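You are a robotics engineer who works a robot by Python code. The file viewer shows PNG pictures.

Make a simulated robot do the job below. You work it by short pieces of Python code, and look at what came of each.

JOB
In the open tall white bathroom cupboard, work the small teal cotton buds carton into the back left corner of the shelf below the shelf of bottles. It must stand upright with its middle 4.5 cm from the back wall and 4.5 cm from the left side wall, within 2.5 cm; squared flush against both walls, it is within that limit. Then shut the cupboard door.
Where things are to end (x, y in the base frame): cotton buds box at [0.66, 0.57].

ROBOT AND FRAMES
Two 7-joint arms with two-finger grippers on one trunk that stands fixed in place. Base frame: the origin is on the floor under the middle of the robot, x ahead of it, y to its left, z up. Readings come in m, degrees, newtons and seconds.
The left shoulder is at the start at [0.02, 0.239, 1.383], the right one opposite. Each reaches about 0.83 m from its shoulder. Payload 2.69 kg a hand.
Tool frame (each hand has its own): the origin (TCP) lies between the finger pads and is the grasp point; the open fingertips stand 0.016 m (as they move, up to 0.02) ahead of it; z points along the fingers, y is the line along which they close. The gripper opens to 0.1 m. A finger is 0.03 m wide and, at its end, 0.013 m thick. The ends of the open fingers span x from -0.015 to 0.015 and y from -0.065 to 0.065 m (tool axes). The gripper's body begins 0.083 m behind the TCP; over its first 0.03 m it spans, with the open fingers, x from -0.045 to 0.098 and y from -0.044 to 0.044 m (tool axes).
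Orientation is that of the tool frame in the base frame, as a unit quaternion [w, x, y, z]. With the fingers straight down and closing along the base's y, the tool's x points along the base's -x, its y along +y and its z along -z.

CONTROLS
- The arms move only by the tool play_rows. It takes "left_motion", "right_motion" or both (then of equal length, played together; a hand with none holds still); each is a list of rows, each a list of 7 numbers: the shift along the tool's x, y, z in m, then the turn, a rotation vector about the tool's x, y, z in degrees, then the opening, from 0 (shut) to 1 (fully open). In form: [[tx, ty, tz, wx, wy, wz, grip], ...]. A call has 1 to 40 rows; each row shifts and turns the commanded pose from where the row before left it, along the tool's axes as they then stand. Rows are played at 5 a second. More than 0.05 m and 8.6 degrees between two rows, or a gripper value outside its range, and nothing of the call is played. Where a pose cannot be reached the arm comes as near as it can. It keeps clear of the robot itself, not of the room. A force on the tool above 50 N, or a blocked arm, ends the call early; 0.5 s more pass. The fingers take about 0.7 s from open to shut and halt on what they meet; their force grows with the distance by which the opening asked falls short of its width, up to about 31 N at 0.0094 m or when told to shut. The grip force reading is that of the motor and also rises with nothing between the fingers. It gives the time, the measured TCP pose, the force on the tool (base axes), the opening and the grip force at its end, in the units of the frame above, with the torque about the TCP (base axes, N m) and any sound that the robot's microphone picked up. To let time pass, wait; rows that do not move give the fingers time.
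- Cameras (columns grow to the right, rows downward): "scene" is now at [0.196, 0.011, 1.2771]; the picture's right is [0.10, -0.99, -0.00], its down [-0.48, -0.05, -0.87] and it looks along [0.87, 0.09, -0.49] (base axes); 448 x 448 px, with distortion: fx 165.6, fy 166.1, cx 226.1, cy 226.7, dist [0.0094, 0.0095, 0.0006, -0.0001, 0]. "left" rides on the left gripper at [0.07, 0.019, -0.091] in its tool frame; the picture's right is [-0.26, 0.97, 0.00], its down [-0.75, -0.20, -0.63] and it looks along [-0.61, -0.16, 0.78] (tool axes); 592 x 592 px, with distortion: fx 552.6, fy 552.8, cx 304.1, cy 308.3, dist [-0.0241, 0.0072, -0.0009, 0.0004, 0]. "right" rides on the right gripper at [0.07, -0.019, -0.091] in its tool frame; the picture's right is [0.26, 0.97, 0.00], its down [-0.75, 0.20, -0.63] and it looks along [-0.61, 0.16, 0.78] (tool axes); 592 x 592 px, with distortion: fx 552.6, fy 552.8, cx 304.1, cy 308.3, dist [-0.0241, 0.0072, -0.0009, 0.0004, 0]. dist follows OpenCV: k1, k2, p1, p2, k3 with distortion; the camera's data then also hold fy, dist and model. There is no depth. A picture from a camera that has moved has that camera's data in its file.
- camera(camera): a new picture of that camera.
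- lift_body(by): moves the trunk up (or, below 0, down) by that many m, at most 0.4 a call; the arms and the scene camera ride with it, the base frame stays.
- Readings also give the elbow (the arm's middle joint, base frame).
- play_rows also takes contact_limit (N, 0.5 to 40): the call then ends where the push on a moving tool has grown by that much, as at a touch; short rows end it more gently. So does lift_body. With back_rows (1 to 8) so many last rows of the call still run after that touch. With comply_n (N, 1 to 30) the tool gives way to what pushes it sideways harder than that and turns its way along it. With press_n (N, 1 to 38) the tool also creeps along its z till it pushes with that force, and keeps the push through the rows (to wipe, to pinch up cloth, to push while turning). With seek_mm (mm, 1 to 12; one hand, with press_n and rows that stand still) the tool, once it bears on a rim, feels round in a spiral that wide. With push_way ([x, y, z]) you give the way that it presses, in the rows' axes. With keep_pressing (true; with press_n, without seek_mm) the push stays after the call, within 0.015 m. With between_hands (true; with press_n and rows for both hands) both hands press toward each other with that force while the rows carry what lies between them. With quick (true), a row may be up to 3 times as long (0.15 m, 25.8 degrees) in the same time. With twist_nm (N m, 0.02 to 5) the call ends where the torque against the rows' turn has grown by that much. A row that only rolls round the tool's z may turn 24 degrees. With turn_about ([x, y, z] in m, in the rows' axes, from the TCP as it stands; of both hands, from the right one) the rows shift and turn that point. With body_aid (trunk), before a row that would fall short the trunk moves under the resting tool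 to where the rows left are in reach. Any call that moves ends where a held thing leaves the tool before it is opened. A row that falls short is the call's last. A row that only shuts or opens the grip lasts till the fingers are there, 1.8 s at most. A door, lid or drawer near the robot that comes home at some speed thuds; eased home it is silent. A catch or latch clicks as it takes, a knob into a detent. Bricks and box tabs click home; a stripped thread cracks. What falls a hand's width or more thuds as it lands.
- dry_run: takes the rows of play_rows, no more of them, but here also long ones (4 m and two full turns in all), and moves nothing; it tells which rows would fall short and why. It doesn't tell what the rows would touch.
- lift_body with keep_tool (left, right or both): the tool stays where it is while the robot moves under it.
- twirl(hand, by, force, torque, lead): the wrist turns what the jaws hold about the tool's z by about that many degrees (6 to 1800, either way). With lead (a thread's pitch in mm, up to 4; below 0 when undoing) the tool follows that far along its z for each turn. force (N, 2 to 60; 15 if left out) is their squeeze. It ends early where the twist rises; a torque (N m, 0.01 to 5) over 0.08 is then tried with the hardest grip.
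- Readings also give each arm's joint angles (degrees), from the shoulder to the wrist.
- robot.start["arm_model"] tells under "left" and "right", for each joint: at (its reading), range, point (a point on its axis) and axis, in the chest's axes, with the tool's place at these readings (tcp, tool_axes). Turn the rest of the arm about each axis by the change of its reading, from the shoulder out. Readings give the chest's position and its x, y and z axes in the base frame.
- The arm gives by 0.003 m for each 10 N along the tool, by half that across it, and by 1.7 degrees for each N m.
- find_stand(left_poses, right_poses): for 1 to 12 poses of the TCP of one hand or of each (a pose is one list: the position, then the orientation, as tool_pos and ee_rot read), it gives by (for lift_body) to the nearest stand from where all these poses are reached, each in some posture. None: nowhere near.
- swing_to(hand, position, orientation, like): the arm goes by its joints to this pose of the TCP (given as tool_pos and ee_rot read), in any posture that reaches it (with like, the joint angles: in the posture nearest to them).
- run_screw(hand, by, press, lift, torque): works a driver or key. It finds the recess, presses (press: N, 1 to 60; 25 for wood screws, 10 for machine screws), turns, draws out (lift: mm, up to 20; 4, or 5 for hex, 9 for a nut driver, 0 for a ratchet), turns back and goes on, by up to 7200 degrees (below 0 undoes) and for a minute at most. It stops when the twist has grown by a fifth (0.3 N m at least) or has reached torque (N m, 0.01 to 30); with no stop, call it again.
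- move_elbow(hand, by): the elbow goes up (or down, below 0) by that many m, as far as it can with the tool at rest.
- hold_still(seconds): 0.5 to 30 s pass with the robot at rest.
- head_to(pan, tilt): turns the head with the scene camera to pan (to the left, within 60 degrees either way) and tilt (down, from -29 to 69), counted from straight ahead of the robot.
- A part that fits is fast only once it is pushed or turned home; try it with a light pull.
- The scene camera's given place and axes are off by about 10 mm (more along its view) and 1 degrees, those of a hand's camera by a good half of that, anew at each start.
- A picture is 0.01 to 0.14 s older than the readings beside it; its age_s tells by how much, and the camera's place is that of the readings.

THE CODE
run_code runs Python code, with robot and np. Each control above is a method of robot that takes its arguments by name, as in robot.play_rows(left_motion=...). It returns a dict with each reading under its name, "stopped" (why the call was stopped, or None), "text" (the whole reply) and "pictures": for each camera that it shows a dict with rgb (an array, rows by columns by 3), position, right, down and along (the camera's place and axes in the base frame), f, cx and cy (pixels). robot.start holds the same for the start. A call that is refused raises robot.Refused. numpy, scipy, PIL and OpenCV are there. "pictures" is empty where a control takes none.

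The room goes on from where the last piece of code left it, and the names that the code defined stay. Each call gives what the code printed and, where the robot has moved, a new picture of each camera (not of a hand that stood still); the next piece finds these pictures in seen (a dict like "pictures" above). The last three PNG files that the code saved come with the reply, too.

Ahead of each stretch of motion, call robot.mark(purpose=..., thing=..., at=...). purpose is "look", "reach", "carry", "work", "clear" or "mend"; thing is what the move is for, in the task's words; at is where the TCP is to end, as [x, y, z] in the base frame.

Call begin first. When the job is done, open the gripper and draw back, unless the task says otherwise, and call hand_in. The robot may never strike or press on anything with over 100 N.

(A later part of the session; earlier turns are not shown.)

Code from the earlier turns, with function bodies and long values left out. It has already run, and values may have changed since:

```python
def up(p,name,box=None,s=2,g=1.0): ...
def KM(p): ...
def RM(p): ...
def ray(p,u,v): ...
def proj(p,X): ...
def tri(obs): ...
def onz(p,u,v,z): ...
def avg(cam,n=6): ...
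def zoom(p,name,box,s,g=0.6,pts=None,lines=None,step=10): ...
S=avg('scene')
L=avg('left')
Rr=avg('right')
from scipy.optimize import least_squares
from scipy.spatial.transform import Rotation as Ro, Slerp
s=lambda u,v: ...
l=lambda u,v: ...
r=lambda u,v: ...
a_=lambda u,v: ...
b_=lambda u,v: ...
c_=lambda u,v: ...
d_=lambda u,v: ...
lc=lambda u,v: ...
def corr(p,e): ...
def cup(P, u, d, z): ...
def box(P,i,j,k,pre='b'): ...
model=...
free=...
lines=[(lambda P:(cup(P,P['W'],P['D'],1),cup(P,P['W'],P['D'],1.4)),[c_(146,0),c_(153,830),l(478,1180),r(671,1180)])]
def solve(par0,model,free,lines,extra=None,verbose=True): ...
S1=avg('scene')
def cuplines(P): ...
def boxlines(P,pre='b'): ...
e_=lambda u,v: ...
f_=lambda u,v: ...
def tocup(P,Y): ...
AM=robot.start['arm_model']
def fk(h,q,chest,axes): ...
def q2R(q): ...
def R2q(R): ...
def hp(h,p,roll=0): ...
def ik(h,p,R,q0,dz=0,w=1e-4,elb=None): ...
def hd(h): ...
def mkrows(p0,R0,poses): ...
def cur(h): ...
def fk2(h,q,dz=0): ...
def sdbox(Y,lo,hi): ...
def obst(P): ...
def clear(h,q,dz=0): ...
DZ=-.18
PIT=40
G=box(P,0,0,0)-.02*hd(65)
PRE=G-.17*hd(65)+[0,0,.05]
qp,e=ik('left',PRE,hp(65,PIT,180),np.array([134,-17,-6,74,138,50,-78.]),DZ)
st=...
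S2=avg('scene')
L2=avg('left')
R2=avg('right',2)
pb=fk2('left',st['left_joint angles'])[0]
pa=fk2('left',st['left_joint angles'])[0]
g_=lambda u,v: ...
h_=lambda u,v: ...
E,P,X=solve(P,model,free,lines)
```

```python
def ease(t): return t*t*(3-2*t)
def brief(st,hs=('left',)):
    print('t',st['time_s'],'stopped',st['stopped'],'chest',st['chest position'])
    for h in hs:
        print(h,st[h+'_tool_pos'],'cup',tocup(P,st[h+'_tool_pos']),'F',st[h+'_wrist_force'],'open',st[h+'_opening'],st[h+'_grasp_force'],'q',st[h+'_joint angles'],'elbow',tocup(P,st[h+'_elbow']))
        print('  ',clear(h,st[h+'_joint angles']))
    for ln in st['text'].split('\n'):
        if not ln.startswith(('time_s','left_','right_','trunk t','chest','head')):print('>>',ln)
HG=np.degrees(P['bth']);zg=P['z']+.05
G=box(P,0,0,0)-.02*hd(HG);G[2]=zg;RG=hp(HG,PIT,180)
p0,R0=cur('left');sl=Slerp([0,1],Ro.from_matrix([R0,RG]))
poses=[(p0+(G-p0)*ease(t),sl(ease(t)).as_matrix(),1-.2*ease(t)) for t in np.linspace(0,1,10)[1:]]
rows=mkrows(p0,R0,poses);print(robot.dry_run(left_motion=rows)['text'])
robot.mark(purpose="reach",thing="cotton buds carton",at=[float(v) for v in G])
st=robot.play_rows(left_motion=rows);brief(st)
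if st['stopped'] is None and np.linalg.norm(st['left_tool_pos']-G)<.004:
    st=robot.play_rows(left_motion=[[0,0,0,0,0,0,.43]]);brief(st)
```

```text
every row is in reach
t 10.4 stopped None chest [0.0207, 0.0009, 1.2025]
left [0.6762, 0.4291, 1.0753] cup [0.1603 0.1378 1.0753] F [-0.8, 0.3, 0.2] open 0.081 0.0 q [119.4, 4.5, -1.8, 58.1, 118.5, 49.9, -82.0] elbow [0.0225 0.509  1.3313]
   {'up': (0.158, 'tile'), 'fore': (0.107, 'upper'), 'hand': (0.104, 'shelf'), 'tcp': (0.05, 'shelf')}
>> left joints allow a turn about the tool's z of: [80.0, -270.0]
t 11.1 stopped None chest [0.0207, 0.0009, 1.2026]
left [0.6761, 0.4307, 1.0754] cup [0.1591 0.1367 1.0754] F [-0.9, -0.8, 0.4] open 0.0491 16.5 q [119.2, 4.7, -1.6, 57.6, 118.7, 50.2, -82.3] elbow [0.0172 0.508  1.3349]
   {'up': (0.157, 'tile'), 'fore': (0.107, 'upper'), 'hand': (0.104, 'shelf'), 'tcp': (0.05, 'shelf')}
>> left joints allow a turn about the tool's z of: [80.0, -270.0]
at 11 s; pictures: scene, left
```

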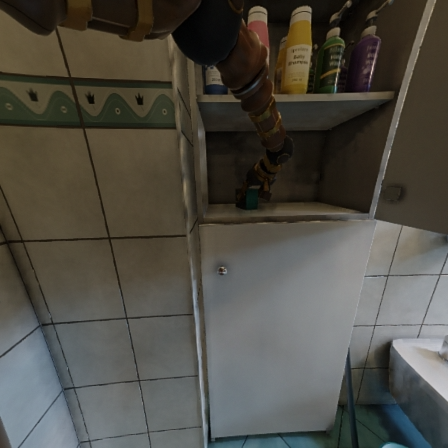

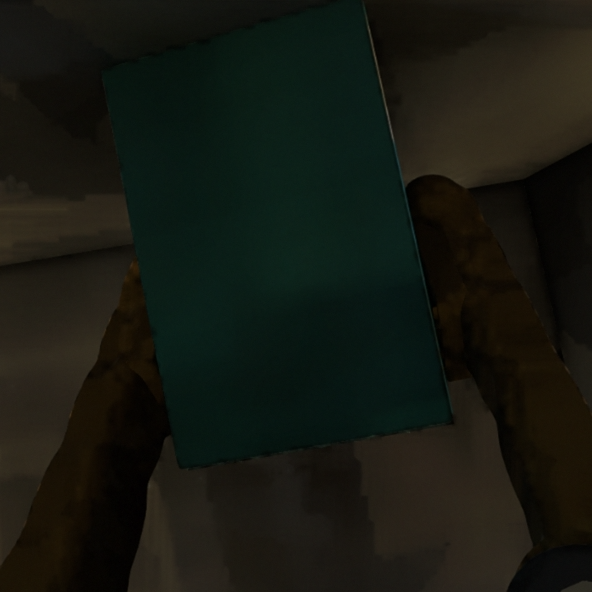

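```python
L3=dict(seen['left']);L3['cam']='left';L3c=corr(L3,E['left'])
print(proj(L3c,[box(P,-1,1,0),box(P,-1,1,1),box(P,-1,-1,1),cup(P,0,0,P['z'])]))
p0,R0=cur('left')
for HT in(52,56,60,65):
    T=cup(P,.048,.054,zg)-.02*hd(HT)
    for dr in(0,8,16):
        q=np.array(st['left_joint angles'])
        for t in np.linspace(0,1,9)[1:]:
            q,e=ik('left',p0+(T-p0)*t,hp(HG+(HT-HG)*t,PIT,180),q+np.array([0,.5,1,0,-1.1,0,.2])*dr/8)
        print(HT,dr,q.round(),round(e,3),clear('left',q))
zoom(dict(seen['scene']),'a.png',(150,0,350,230),5,g=.45)
```

```text
[[ 83.4363  81.4428]
 [160.3377 478.5998]
 [435.9005 431.8323]
 [525.3027 180.1371]]
52 0 [127.  18. -10.  70. 106.  27. -88.] 0.0 {'up': (0.11, 'tile'), 'fore': (0.04, 'tile'), 'hand': (0.058, 'side'), 'tcp': (0.05, 'shelf')}
52 8 [127.  22.  -3.  70.  98.  31. -86.] 0.0 {'up': (0.101, 'tile'), 'fore': (0.027, 'tile'), 'hand': (0.058, 'side'), 'tcp': (0.05, 'shelf')}
52 16 [127.  27.   4.  70.  91.  36. -86.] 0.0 {'up': (0.092, 'tile'), 'fore': (0.014, 'tile'), 'hand': (0.058, 'side'), 'tcp': (0.05, 'shelf')}
56 0 [125.  17.  -9.  67. 109.  31. -88.] 0.0 {'up': (0.109, 'tile'), 'fore': (0.047, 'tile'), 'hand': (0.064, 'side'), 'tcp': (0.05, 'shelf')}
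56 8 [126.  22.  -2.  67. 101.  35. -86.] 0.0 {'up': (0.1, 'tile'), 'fore': (0.035, 'tile'), 'hand': (0.064, 'side'), 'tcp': (0.05, 'shelf')}
56 16 [126.  26.   5.  67.  93.  40. -85.] 0.0 {'up': (0.091, 'tile'), 'fore': (0.022, 'tile'), 'hand': (0.064, 'side'), 'tcp': (0.05, 'shelf')}
60 0 [124.  17.  -8.  64. 111.  35. -88.] 0.0 {'up': (0.108, 'tile'), 'fore': (0.054, 'tile'), 'hand': (0.07, 'side'), 'tcp': (0.05, 'shelf')}
60 8 [124.  21.  -1.  64. 103.  39. -86.] 0.0 {'up': (0.099, 'tile'), 'fore': (0.041, 'tile'), 'hand': (0.07, 'side'), 'tcp': (0.05, 'shelf')}
60 16 [124.  25.   6.  64.  96.  44. -85.] 0.0 {'up': (0.091, 'tile'), 'fore': (0.029, 'tile'), 'hand': (0.07, 'side'), 'tcp': (0.05, 'shelf')}
65 0 [121.  16.  -6.  59. 115.  41. -88.] 0.0 {'up': (0.106, 'tile'), 'fore': (0.061, 'tile'), 'hand': (0.077, 'side'), 'tcp': (0.05, 'shelf')}
65 8 [121.  20.   1.  59. 106.  45. -86.] 0.0 {'up': (0.098, 'tile'), 'fore': (0.05, 'tile'), 'hand': (0.077, 'side'), 'tcp': (0.05, 'shelf')}
65 16 [121.  24.   8.  59.  99.  49. -84.] 0.0 {'up': (0.09, 'tile'), 'fore': (0.038, 'tile'), 'hand': (0.077, 'side'), 'tcp': (0.05, 'shelf')}
at 11 s; pictures: a.png
```

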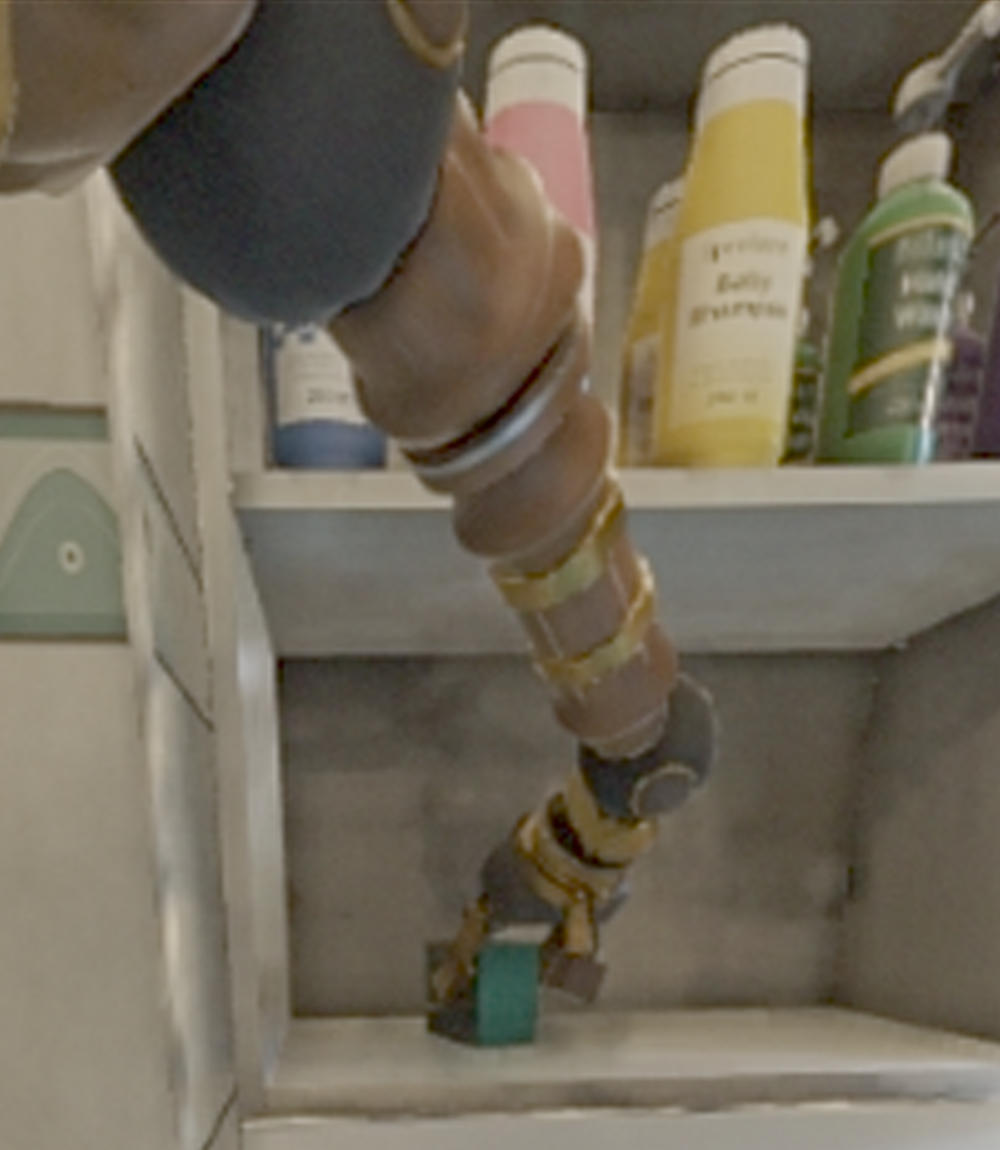

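```python
def clear(h,q,dz=0):
    pts,R=fk2(h,q,dz);ax=pts[4]-pts[5];ax/=np.linalg.norm(ax)
    seg=dict(up=np.linspace(pts[1],pts[3],20),fore=np.linspace(pts[5]+.29*ax,pts[5],30),hand=np.linspace(pts[5],pts[7]-.083*R[:,2],10),tcp=pts[7:8])
    return {k:min((round(float(sdbox(tocup(P,v),*b).min()),3),n) for n,b in obst(P).items()) for k,v in seg.items()}
HT=64;T=cup(P,.049,.055,p0[2])-.02*hd(HT)
M=p0+(T-p0)*.78+[0,0,.01]
poses=[]
for t in np.linspace(0,1,9)[1:]:
    w=ease(max(0,(t-.08)/.92));p=p0+(M-p0)*w;p[2]=p0[2]+.01*min(1,t/.25)
    poses.append((p,Ro.from_euler('z',(HT-HG)*w,degrees=True).as_matrix()@R0,.43))
robot.mark(purpose="carry",thing="cotton buds carton",at=[float(v) for v in T])
RGrip=R0;zgrip=p0[2]
st=robot.play_rows(left_motion=mkrows(p0,R0,poses));brief(st)
p0,R0=cur('left')
for HT2 in(56,60,64):
    q,e=ik('left',cup(P,.049,.054,zgrip)-.02*hd(HT2),hp(HT2,PIT,180),np.array(st['left_joint angles']));print(HT2,q.round(),clear('left',q))
S3=avg('scene',3);zoom(S3,'a.png',(130,0,330,230),5,g=.45)
```

```text
t 13.3 stopped None chest [0.0207, 0.0009, 1.2025]
left [0.652, 0.5215, 1.0859] cup [0.0779 0.0895 1.0859] F [-0.3, 0.9, -0.6] open 0.0491 16.4 q [123.3, 13.0, -6.6, 62.2, 115.6, 41.5, -86.3] elbow [-0.0273  0.4849  1.3501]
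   {'up': (0.121, 'tile'), 'fore': (0.068, 'upper'), 'hand': (0.097, 'side'), 'tcp': (0.061, 'shelf')}
>> left joints allow a turn about the tool's z of: [80.0, -280.0]
56 [125.  17.  -9.  67. 110.  31. -88.] {'up': (0.11, 'tile'), 'fore': (0.048, 'tile'), 'hand': (0.065, 'side'), 'tcp': (0.051, 'shelf')}
60 [123.  16.  -8.  64. 112.  35. -88.] {'up': (0.109, 'tile'), 'fore': (0.055, 'tile'), 'hand': (0.071, 'side'), 'tcp': (0.051, 'shelf')}
64 [121.  16.  -7.  60. 115.  40. -88.] {'up': (0.108, 'tile'), 'fore': (0.061, 'tile'), 'hand': (0.076, 'side'), 'tcp': (0.051, 'shelf')}
at 13 s; pictures: scene, left, a.png
```

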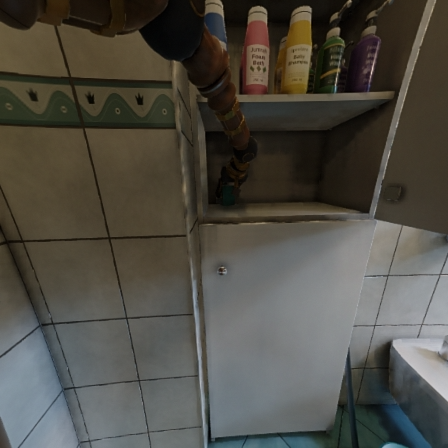

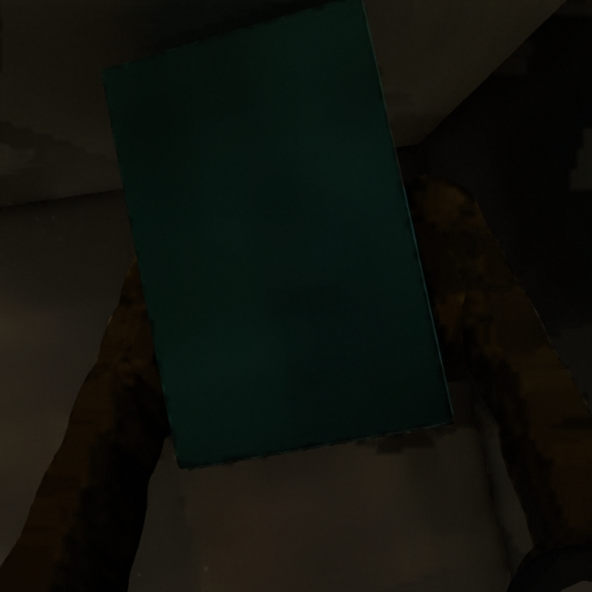

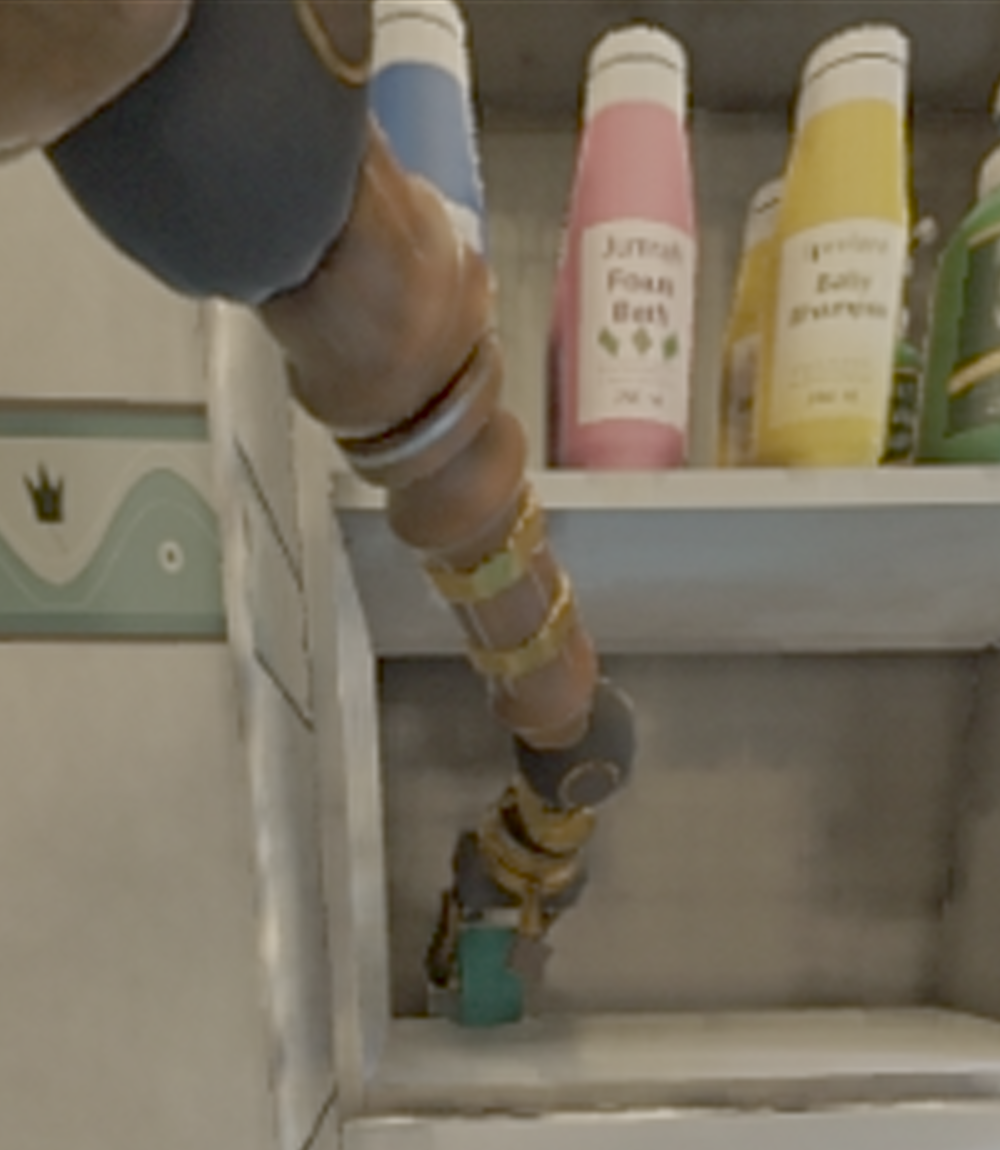

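```python
HT=62;T=cup(P,.048,.054,zgrip-.0005)-.02*hd(HT)
RT=Ro.from_euler('z',HT-HG,degrees=True).as_matrix()@RGrip
p0,R0=cur('left');sl=Slerp([0,1],Ro.from_matrix([R0,RT]))
poses=[]
for w,dz in((.3,.0095),(.6,.008),(.85,.006),(1,.003),(1,0)):
    p=p0+(T-p0)*w;p[2]=T[2]+dz;poses.append((p,sl(w).as_matrix(),.43))
robot.mark(purpose="carry",thing="cotton buds carton",at=[float(v) for v in T])
st=robot.play_rows(left_motion=mkrows(p0,R0,poses),contact_limit=4);brief(st);print(T)
p0,R0=cur('left');print('centre',p0+.02*hd(HT),tocup(P,p0+.02*hd(HT)))
L4=avg('left',4);zoom(corr(L4,E['left']),'b.png',(0,0,592,592),1.6,g=.35,lines=cuplines(P))
S3=avg('scene',3);zoom(S3,'a.png',(130,0,330,230),5,g=.45)
```

```text
t 15.1 stopped None chest [0.0207, 0.0009, 1.2025]
left [0.6473, 0.55, 1.075] cup [0.0544 0.0726 1.075 ] F [0.2, -0.7, 0.5] open 0.0491 16.5 q [122.9, 16.4, -7.5, 62.6, 113.0, 37.2, -87.8] elbow [-0.0425  0.4737  1.3474]
   {'up': (0.108, 'tile'), 'fore': (0.056, 'tile'), 'hand': (0.071, 'side'), 'tcp': (0.05, 'shelf')}
>> left joints allow a turn about the tool's z of: [80.0, -280.0]
[0.6465 0.55   1.0749]
centre [0.6567 0.5677 1.075 ] [0.0486 0.0535 1.075 ]
at 15 s; pictures: scene, left, b.png, a.png
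```

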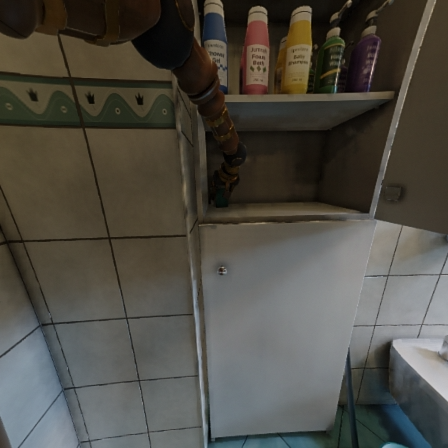

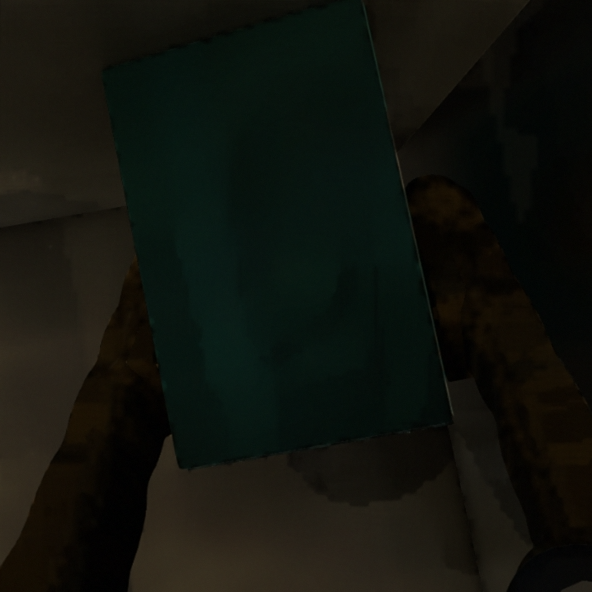

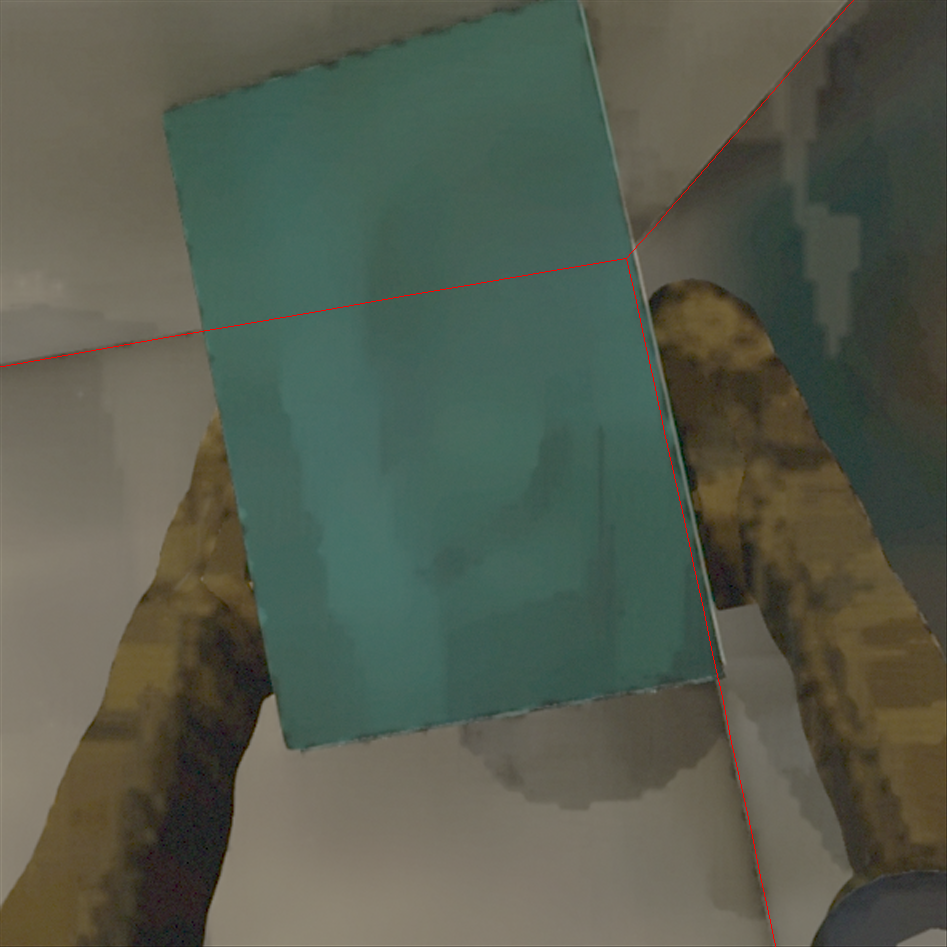

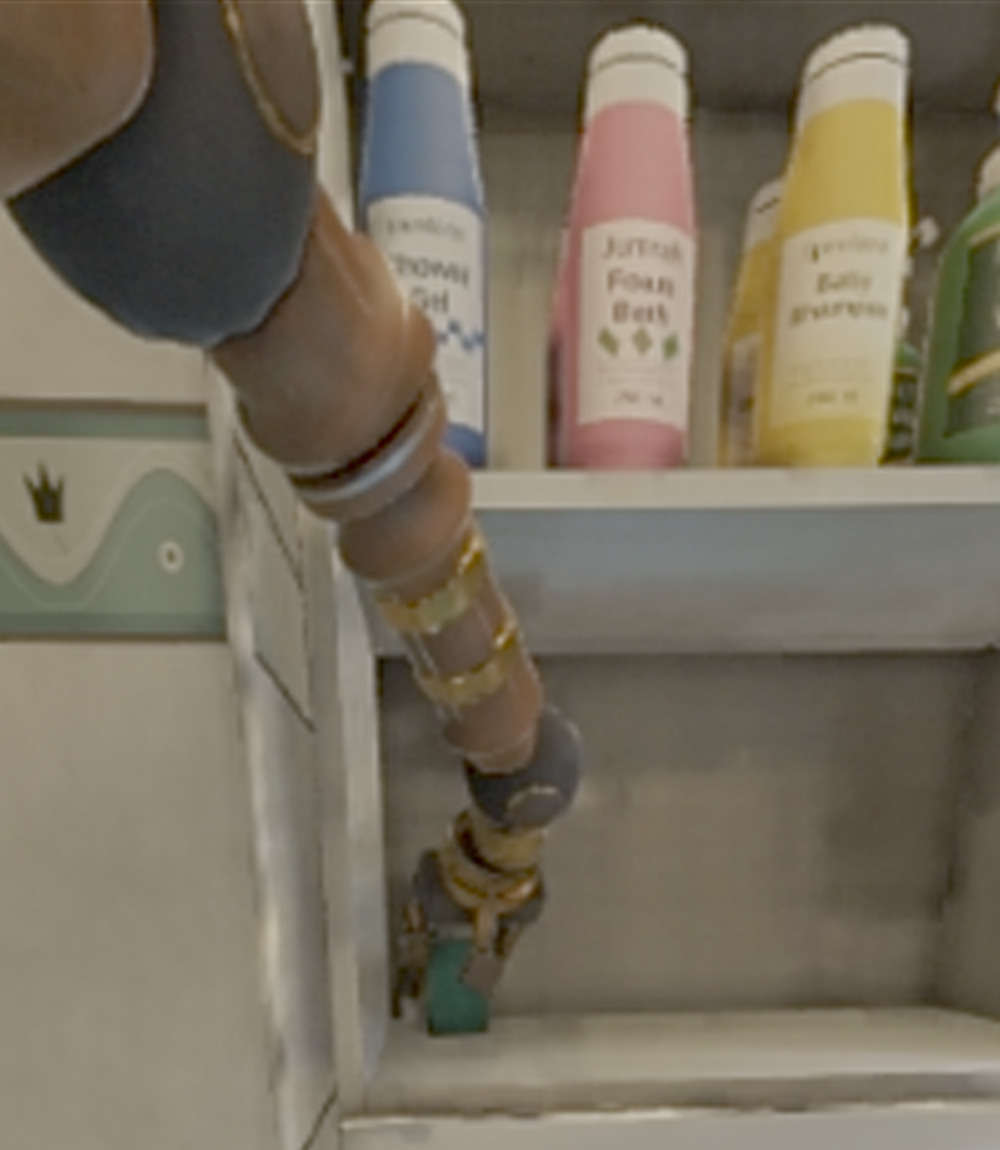

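```python
p0,R0=cur('left')
OUT=cup(P,.125,.33,1.105)
def bez(c,t):
    c=[np.array(x,float) for x in c]
    while len(c)>1:c=[a+(b-a)*t for a,b in zip(c,c[1:])]
    return c[0]
ctl=[p0,p0-.09*hd(HT),p0-.18*hd(HT)+[0,0,.02],OUT]
poses=[(p0,R0,.62)]+[(bez(ctl,ease(t)),R0,.62) for t in np.linspace(0,1,12)[1:]]
q=np.array(st['left_joint angles'])
ok=True
for p,R,g in poses[2::2]+poses[-1:]:
    q,e=ik('left',p,R,q);c=clear('left',q);print(q.round(),round(e,3),c);ok&=c['fore'][0]>.052
rows=mkrows(p0,R0,poses);tx=robot.dry_run(left_motion=rows)['text'];print(tx)
if ok and tx.startswith('every'):
    robot.mark(purpose="clear",thing="cotton buds carton",at=[float(v) for v in OUT])
    st=robot.play_rows(left_motion=rows);brief(st)
    P.update(cx=.6567,cy=.5677,cth=np.radians(62))
    L5=avg('left',4);L5['cam']='left';zoom(corr(L5,E['left']),'b.png',(200,100,500,350),4,g=.4,lines=cuplines(P)+boxlines(P,'c'))
```

```text
[125.  13.  -9.  68. 112.  36. -83.] 0.0 {'up': (0.122, 'tile'), 'fore': (0.073, 'tile'), 'hand': (0.08, 'side'), 'tcp': (0.051, 'shelf')}
[131.   6. -11.  82. 110.  35. -72.] 0.0 {'up': (0.162, 'tile'), 'fore': (0.1, 'upper'), 'hand': (0.097, 'side'), 'tcp': (0.055, 'shelf')}
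[138.  -3.  -9.  94. 110.  35. -63.] 0.0 {'up': (0.215, 'tile'), 'fore': (0.142, 'upper'), 'hand': (0.116, 'side'), 'tcp': (0.064, 'shelf')}
[144. -10.  -5. 103. 112.  37. -58.] 0.0 {'up': (0.264, 'tile'), 'fore': (0.189, 'upper'), 'hand': (0.136, 'shelf'), 'tcp': (0.074, 'shelf')}
[148. -13.  -1. 108. 114.  39. -56.] 0.0 {'up': (0.293, 'tile'), 'fore': (0.224, 'upper'), 'hand': (0.159, 'shelf'), 'tcp': (0.084, 'shelf')}
[148. -14.  -0. 109. 115.  39. -55.] 0.0 {'up': (0.297, 'tile'), 'fore': (0.229, 'upper'), 'hand': (0.163, 'shelf'), 'tcp': (0.087, 'shelf')}
every row is in reach
t 18.2 stopped None chest [0.0207, 0.0009, 1.2023]
left [0.5152, 0.3193, 1.1038] cup [0.1239 0.3292 1.1038] F [0.1, -0.3, -0.2] open 0.062 0.1 q [148.5, -10.8, 2.1, 109.8, 110.3, 41.6, -52.5] elbow [0.0049 0.645  1.4557]
   {'up': (0.283, 'tile'), 'fore': (0.231, 'upper'), 'hand': (0.163, 'shelf'), 'tcp': (0.086, 'shelf')}
>> left joints allow a turn about the tool's z of: [120.0, -50.0]
at 18 s; pictures: scene, left, b.png
```

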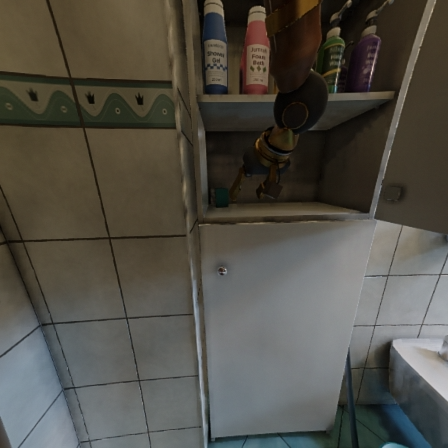

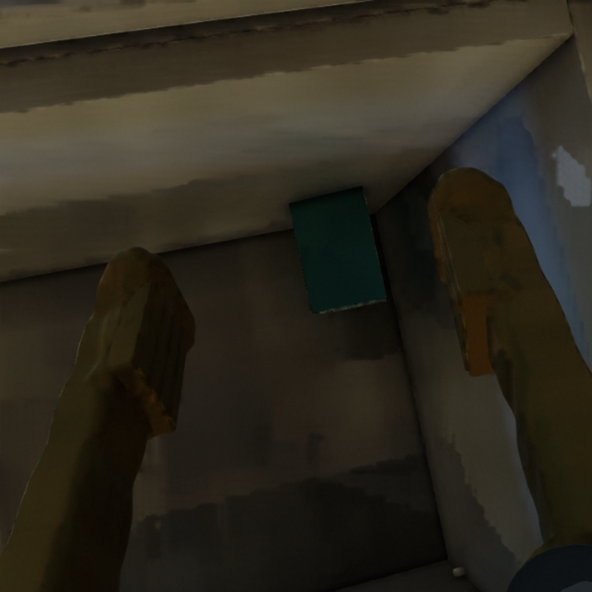

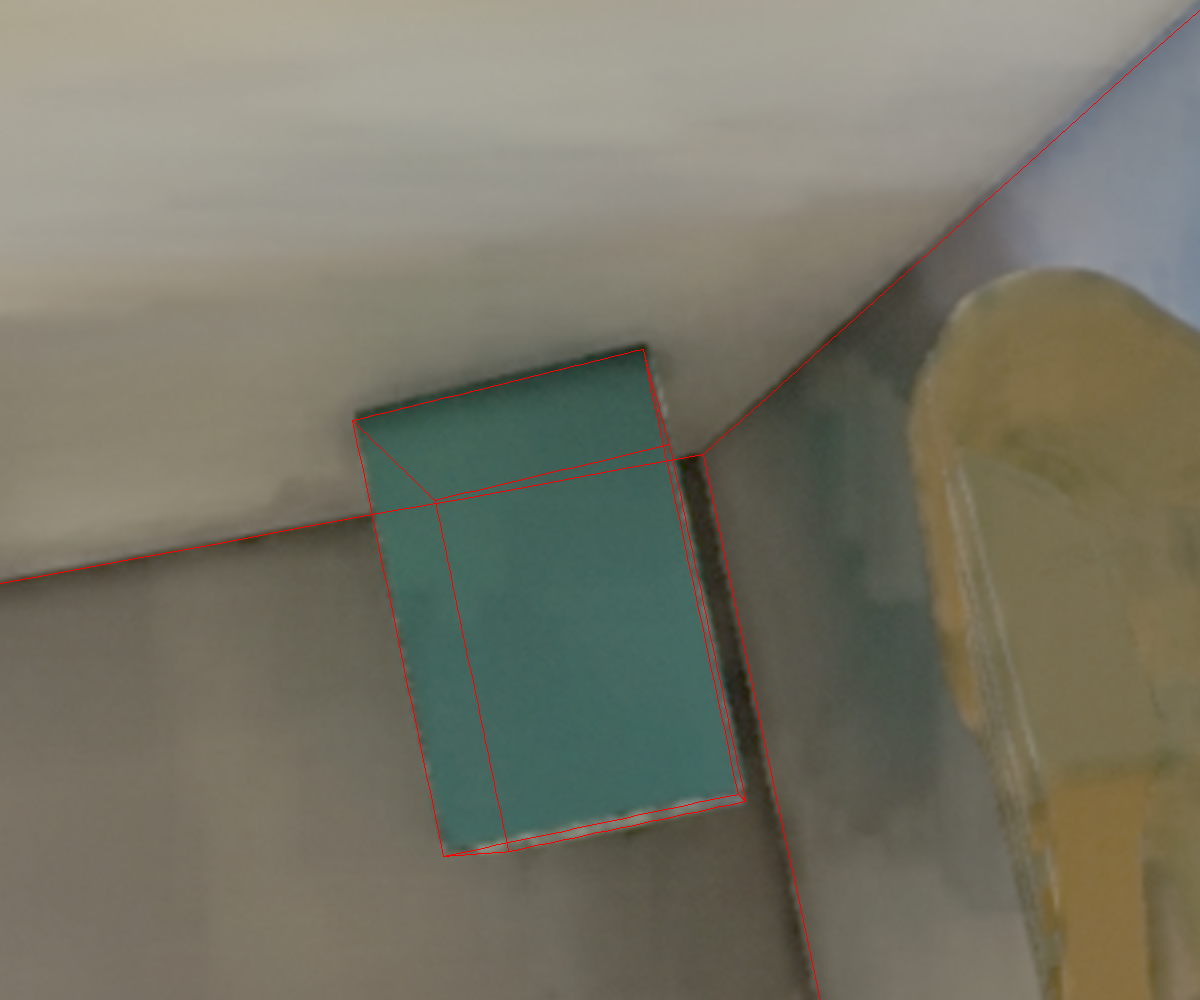

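```python
robot.mark(purpose="look",thing="cupboard door",at=list(st['right_tool_pos']))
st=robot.head_to(pan=-30,tilt=10);brief(st,('right',))
S6=avg('scene',5);S6['cam']='scene';S6c=corr(S6,E['scene'])
print({k:v for k,v in S6.items() if k!='rgb'})
zoom(S6c,'a.png',(0,0,448,448),2.5,g=.55,lines=cuplines(P))
```

```text
t 20.1 stopped None chest [0.0206, 0.0009, 1.2023]
right [0.468, -0.0335, 1.1965] cup [0.3397 0.6123 1.1965] F [0.2, -0.1, 0.2] open 0.1002 0.1 q [150.8, -5.6, 31.8, 79.5, -11.8, -72.4, 34.1] elbow [0.2616 0.9157 1.4669]
   {'up': (0.629, 'tile'), 'fore': (0.347, 'upper'), 'hand': (0.347, 'upper'), 'tcp': (0.361, 'shelf')}
{'position': array([ 0.1829, -0.054 ,  1.1313]), 'right': array([-0.501 , -0.8654,  0.0087]), 'down': array([-0.1666,  0.0866, -0.9822]), 'along': array([ 0.8493, -0.4935, -0.1875]), 'f': 165.6, 'cx': 226.1, 'cy': 226.7, 'fy': 166.1, 'dist': array([ 0.0094,  0.0095,  0.0006, -0.0001,  0.    ]), 'model': 'radial', 'age_s': 0.018, 'cam': 'scene'}
at 20 s; pictures: scene, a.png
```

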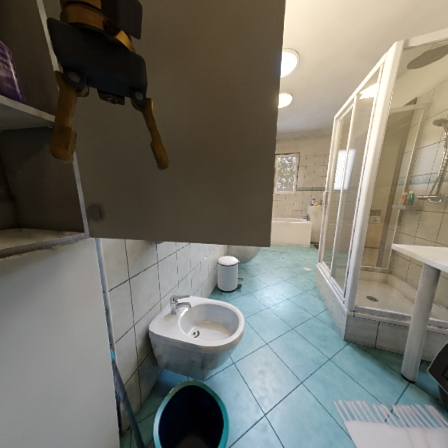

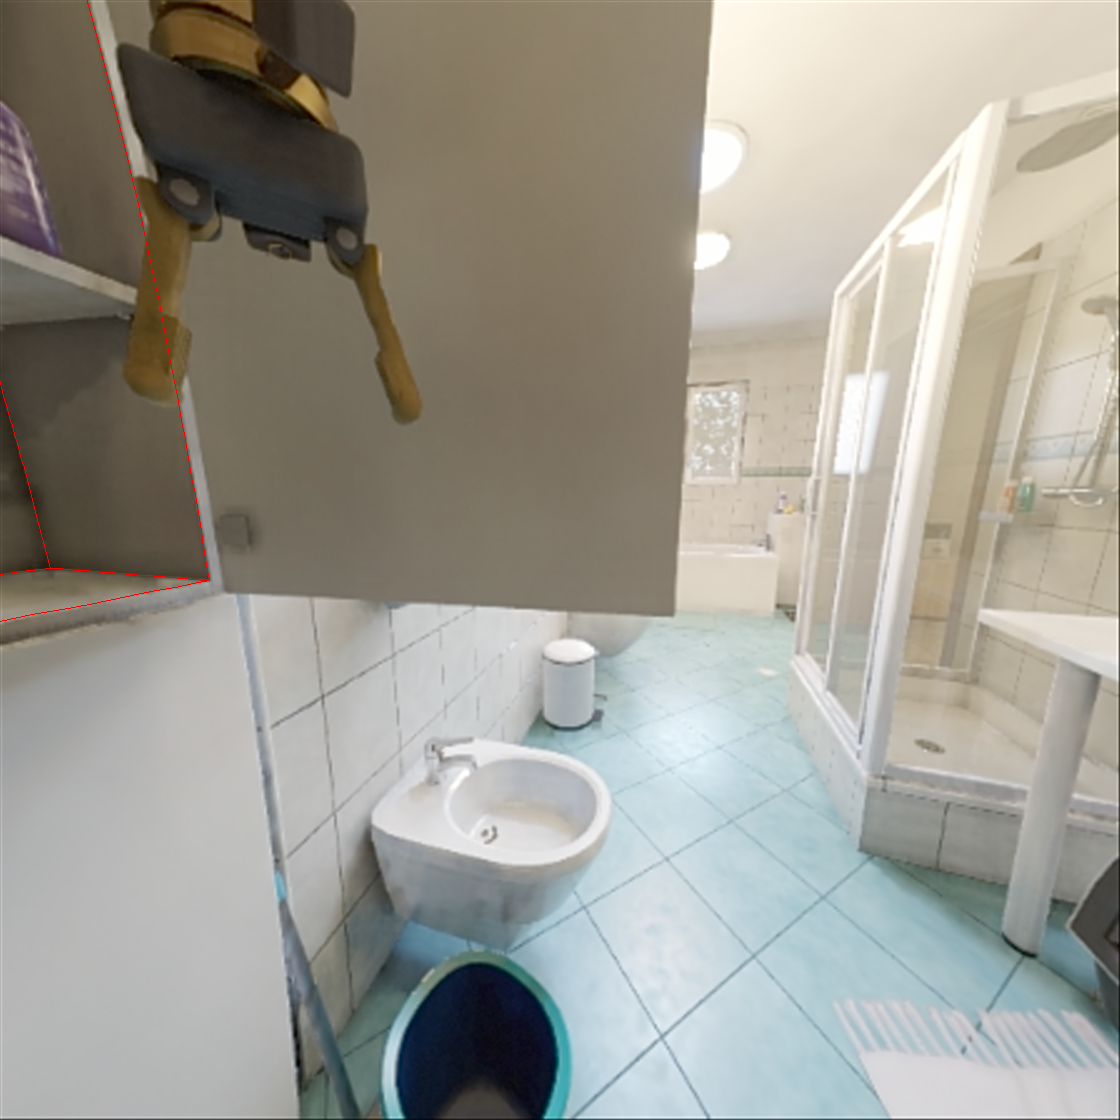

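```python
Sc=corr(S,E['scene']);S1c=corr(S1,E['scene']);S2c=corr(S2,E['scene'])
DC,er=tri([(Sc,)+s(1040,716)[1:],(S6c,674/2.5,615/2.5)]);print('door corner',DC,er,tocup(P,DC))
DH=X[10];print('door hinge-side corner',DH,tocup(P,DH),np.linalg.norm((DC-DH)[:2]),np.degrees(np.arctan2(*(DC-DH)[1::-1]))%360-135)
print('on z',onz(Sc,*s(1040,716)[1:],DH[2]),onz(S6c,674/2.5,615/2.5,DH[2]))
Rc=corr(Rr,E['right']);R2c=corr(R2,E['right']);Lc=corr(L,E['left'])
for p,u,v in[(Rc,0,4),(Rc,222,243),(R2c,67,277),(R2c,229,413),(Lc,0,323)]:print(tocup(P,onz(p,u,v,DH[2])))
print('lower door corner, knob',tocup(P,X[9]),tocup(P,X[8]))
def ond(p,u,v,d):
    o,r_=ray(p,u,v);a=tocup(P,o);b=tocup(P,o+r_)-a;return a+b*(d-a[1])/b[1]
print('room corner',ond(S1c,77/2.5,762/2.5,.348),'plate',ond(S1c,240/2.5,60/2.5,.35),'lever tip',ond(S1c,245/2.5,275/2.5,.39))
print('table leg',onz(S6c,1025/2.5,950/2.5,0))
```

```text
door corner [ 0.4692 -0.337   1.0135] [0.0001, 0.0001] [0.555  0.8262 1.0135]
door hinge-side corner [0.8073 0.0737 1.0126] [0.5041 0.2967 1.0126] 0.5319689480413121 95.55041106190632
on z [ 0.4702 -0.3384  1.0126] [ 0.4715 -0.3391  1.0126]
[0.5393 0.7218 1.0126]
[0.5161 0.4702 1.0126]
[0.5276 0.5788 1.0126]
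[0.5128 0.4272 1.0126]
[0.5333 0.631  1.0126]
lower door corner, knob [-0.0149  0.2919  1.0063] [0.0492 0.3169 0.8717]
room corner [-0.4635  0.348   0.9928] plate [-0.1602  0.35    1.5779] lever tip [-0.1679  0.39    1.4369]
table leg [ 0.3752 -1.4864  0.    ]
at 20 s; pictures: none, as the robot has not moved
```

```python
H=np.array([.521,.295]);RD=.537;PH0=95.5
def dpt(ph,r,off,z):
    a=np.radians(ph);w=H+r*np.array([-np.cos(a),np.sin(a)])+off*np.array([np.sin(a),np.cos(a)]);return cup(P,w[0],w[1],z)
def todoor(Y,ph):
    c=tocup(P,Y);a=np.radians(ph);w=c[...,:2]-H
    return np.stack([w@[-np.cos(a),np.sin(a)],w@[np.sin(a),np.cos(a)],c[...,2]],-1)
def spheres(h,q,g=.6):
    pts,R=fk2(h,q);ax=pts[4]-pts[5];ax/=np.linalg.norm(ax);o=[];sg=1 if h=='left' else -1
    o+=[(p,.055,'up') for p in np.linspace(pts[1],pts[3],7)[1:-1]]+[(pts[3],.07,'elbow')]
    o+=[(pts[5]+ax*t,.04,'fore') for t in np.linspace(.04,.25,8)]+[(pts[5],.05,'wrist')]
    o+=[(pts[7]+R@[0,0,z],.05,'body') for z in(-.16,-.115)]+[(pts[7]+R@[.075,.019*sg,-.1],.035,'cam')]
    o+=[(pts[7]+R@[0,k*y,z],.016,'finger') for k in(-1,1) for y,z in((g*.05+.007,0),(g*.025+.022,-.04))]
    return np.array([a for a,_,_ in o]),np.array([b for _,b,_ in o]),[c for *_,c in o]
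def room(C,r):
    c=tocup(P,C);return np.min([sdbox(c,[-1,-.1,0],[-.035,.352,2.5]),sdbox(c,[-.02,0,.3],[.52,.295,2]),c[:,0]+.455,sdbox(c,[-.2,.3,1.42],[-.13,.41,1.7]),np.linalg.norm(c-[.049,.315,.872],axis=1)-.02],0)-r
def sweep(C,r):
    c=tocup(P,C);a=np.linalg.norm(c[:,:2]-H,axis=1)-RD;b=1.01-c[:,2];return np.where((a>0)&(b>0),np.hypot(a,b),np.maximum(a,b))-r
def selfd(C,r):
    return np.minimum(np.linalg.norm(C-[.11,0,1.15],axis=1)-.12,sdbox(C,[-.1,-.13,0],[.1,.13,1.25])-.03)-r
ql=np.array(st['left_joint angles']);lo,hi=np.array(AM['left']['range']).T
def f(q):
    C,r_,n=spheres('left',q);o=[(q-ql)*np.array([1,1,.7,.7,.3,.3,.2])*.002,np.minimum(sweep(C,r_)-.06,0)*30,np.minimum(room(C,r_)-.06,0)*30,np.minimum(selfd(C,r_)-.03,0)*30]
    for t in(.2,.4,.6,.8):
        C,r_,n=spheres('left',ql+(q-ql)*t);o+=[np.minimum(room(C,r_)-min(.06,.02+t*.1),0)*30,np.minimum(selfd(C,r_)-.02,0)*30]
    return np.concatenate(o)
sols=[]
for g0 in(ql+[0,30,0,10,0,0,0],[110,50,50,120,110,60,-52],[60,50,90,110,110,60,-52]):
    so=least_squares(f,g0,bounds=(lo+8,hi-8));q=so.x;pts,R=fk2('left',q);C,r_,n=spheres('left',q);sols.append(q)
    print(round(so.cost,4),q.round(),tocup(P,pts[[3,5,7]]),R[:,2],sweep(C,r_).min(),room(C,r_).min(),selfd(C,r_).min())
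    print([round(room(*spheres('left',ql+(q-ql)*t)[:2]).min(),3) for t in np.linspace(0,1,11)])
```

```text
3.0226 [127.  28. -15. 136. 156. -11. -89.] [[-0.097   0.4388  1.3451]
 [-0.0915  0.4875  1.05  ]
 [-0.0683  0.5093  0.8474]] [ 0.0045 -0.1552 -0.9879] 0.027520083344822532 0.016806522997253798 0.050962364229115285
[np.float64(0.01), np.float64(0.018), np.float64(0.032), np.float64(0.049), np.float64(0.052), np.float64(0.051), np.float64(0.048), np.float64(0.041), np.float64(0.026), np.float64(0.018), np.float64(0.017)]
3.0903 [127.  28. -14. 136. 150.  -0. -74.] [[-0.0984  0.4384  1.3448]
 [-0.0886  0.4884  1.05  ]
 [-0.086   0.5408  0.8518]] [-0.1717 -0.1902 -0.9666] 0.028743431241816164 0.016389886651168264 0.051170761270323294
[np.float64(0.01), np.float64(0.017), np.float64(0.029), np.float64(0.042), np.float64(0.048), np.float64(0.048), np.float64(0.048), np.float64(0.04), np.float64(0.025), np.float64(0.017), np.float64(0.016)]
0.0238 [ 45.  19.   5.  97. 125.  19. -32.] [[-0.0982  0.5155  0.961 ]
 [-0.2325  0.6835  0.753 ]
 [-0.3783  0.8031  0.6725]] [-0.9154  0.0894 -0.3925] 0.059919369763151625 0.0599973466592514 0.042054511258306636
[np.float64(0.01), np.float64(0.022), np.float64(0.045), np.float64(0.05), np.float64(0.082), np.float64(0.086), np.float64(0.071), np.float64(0.06), np.float64(0.06), np.float64(0.073), np.float64(0.06)]
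at 20 s; pictures: none, as the robot has not moved
```

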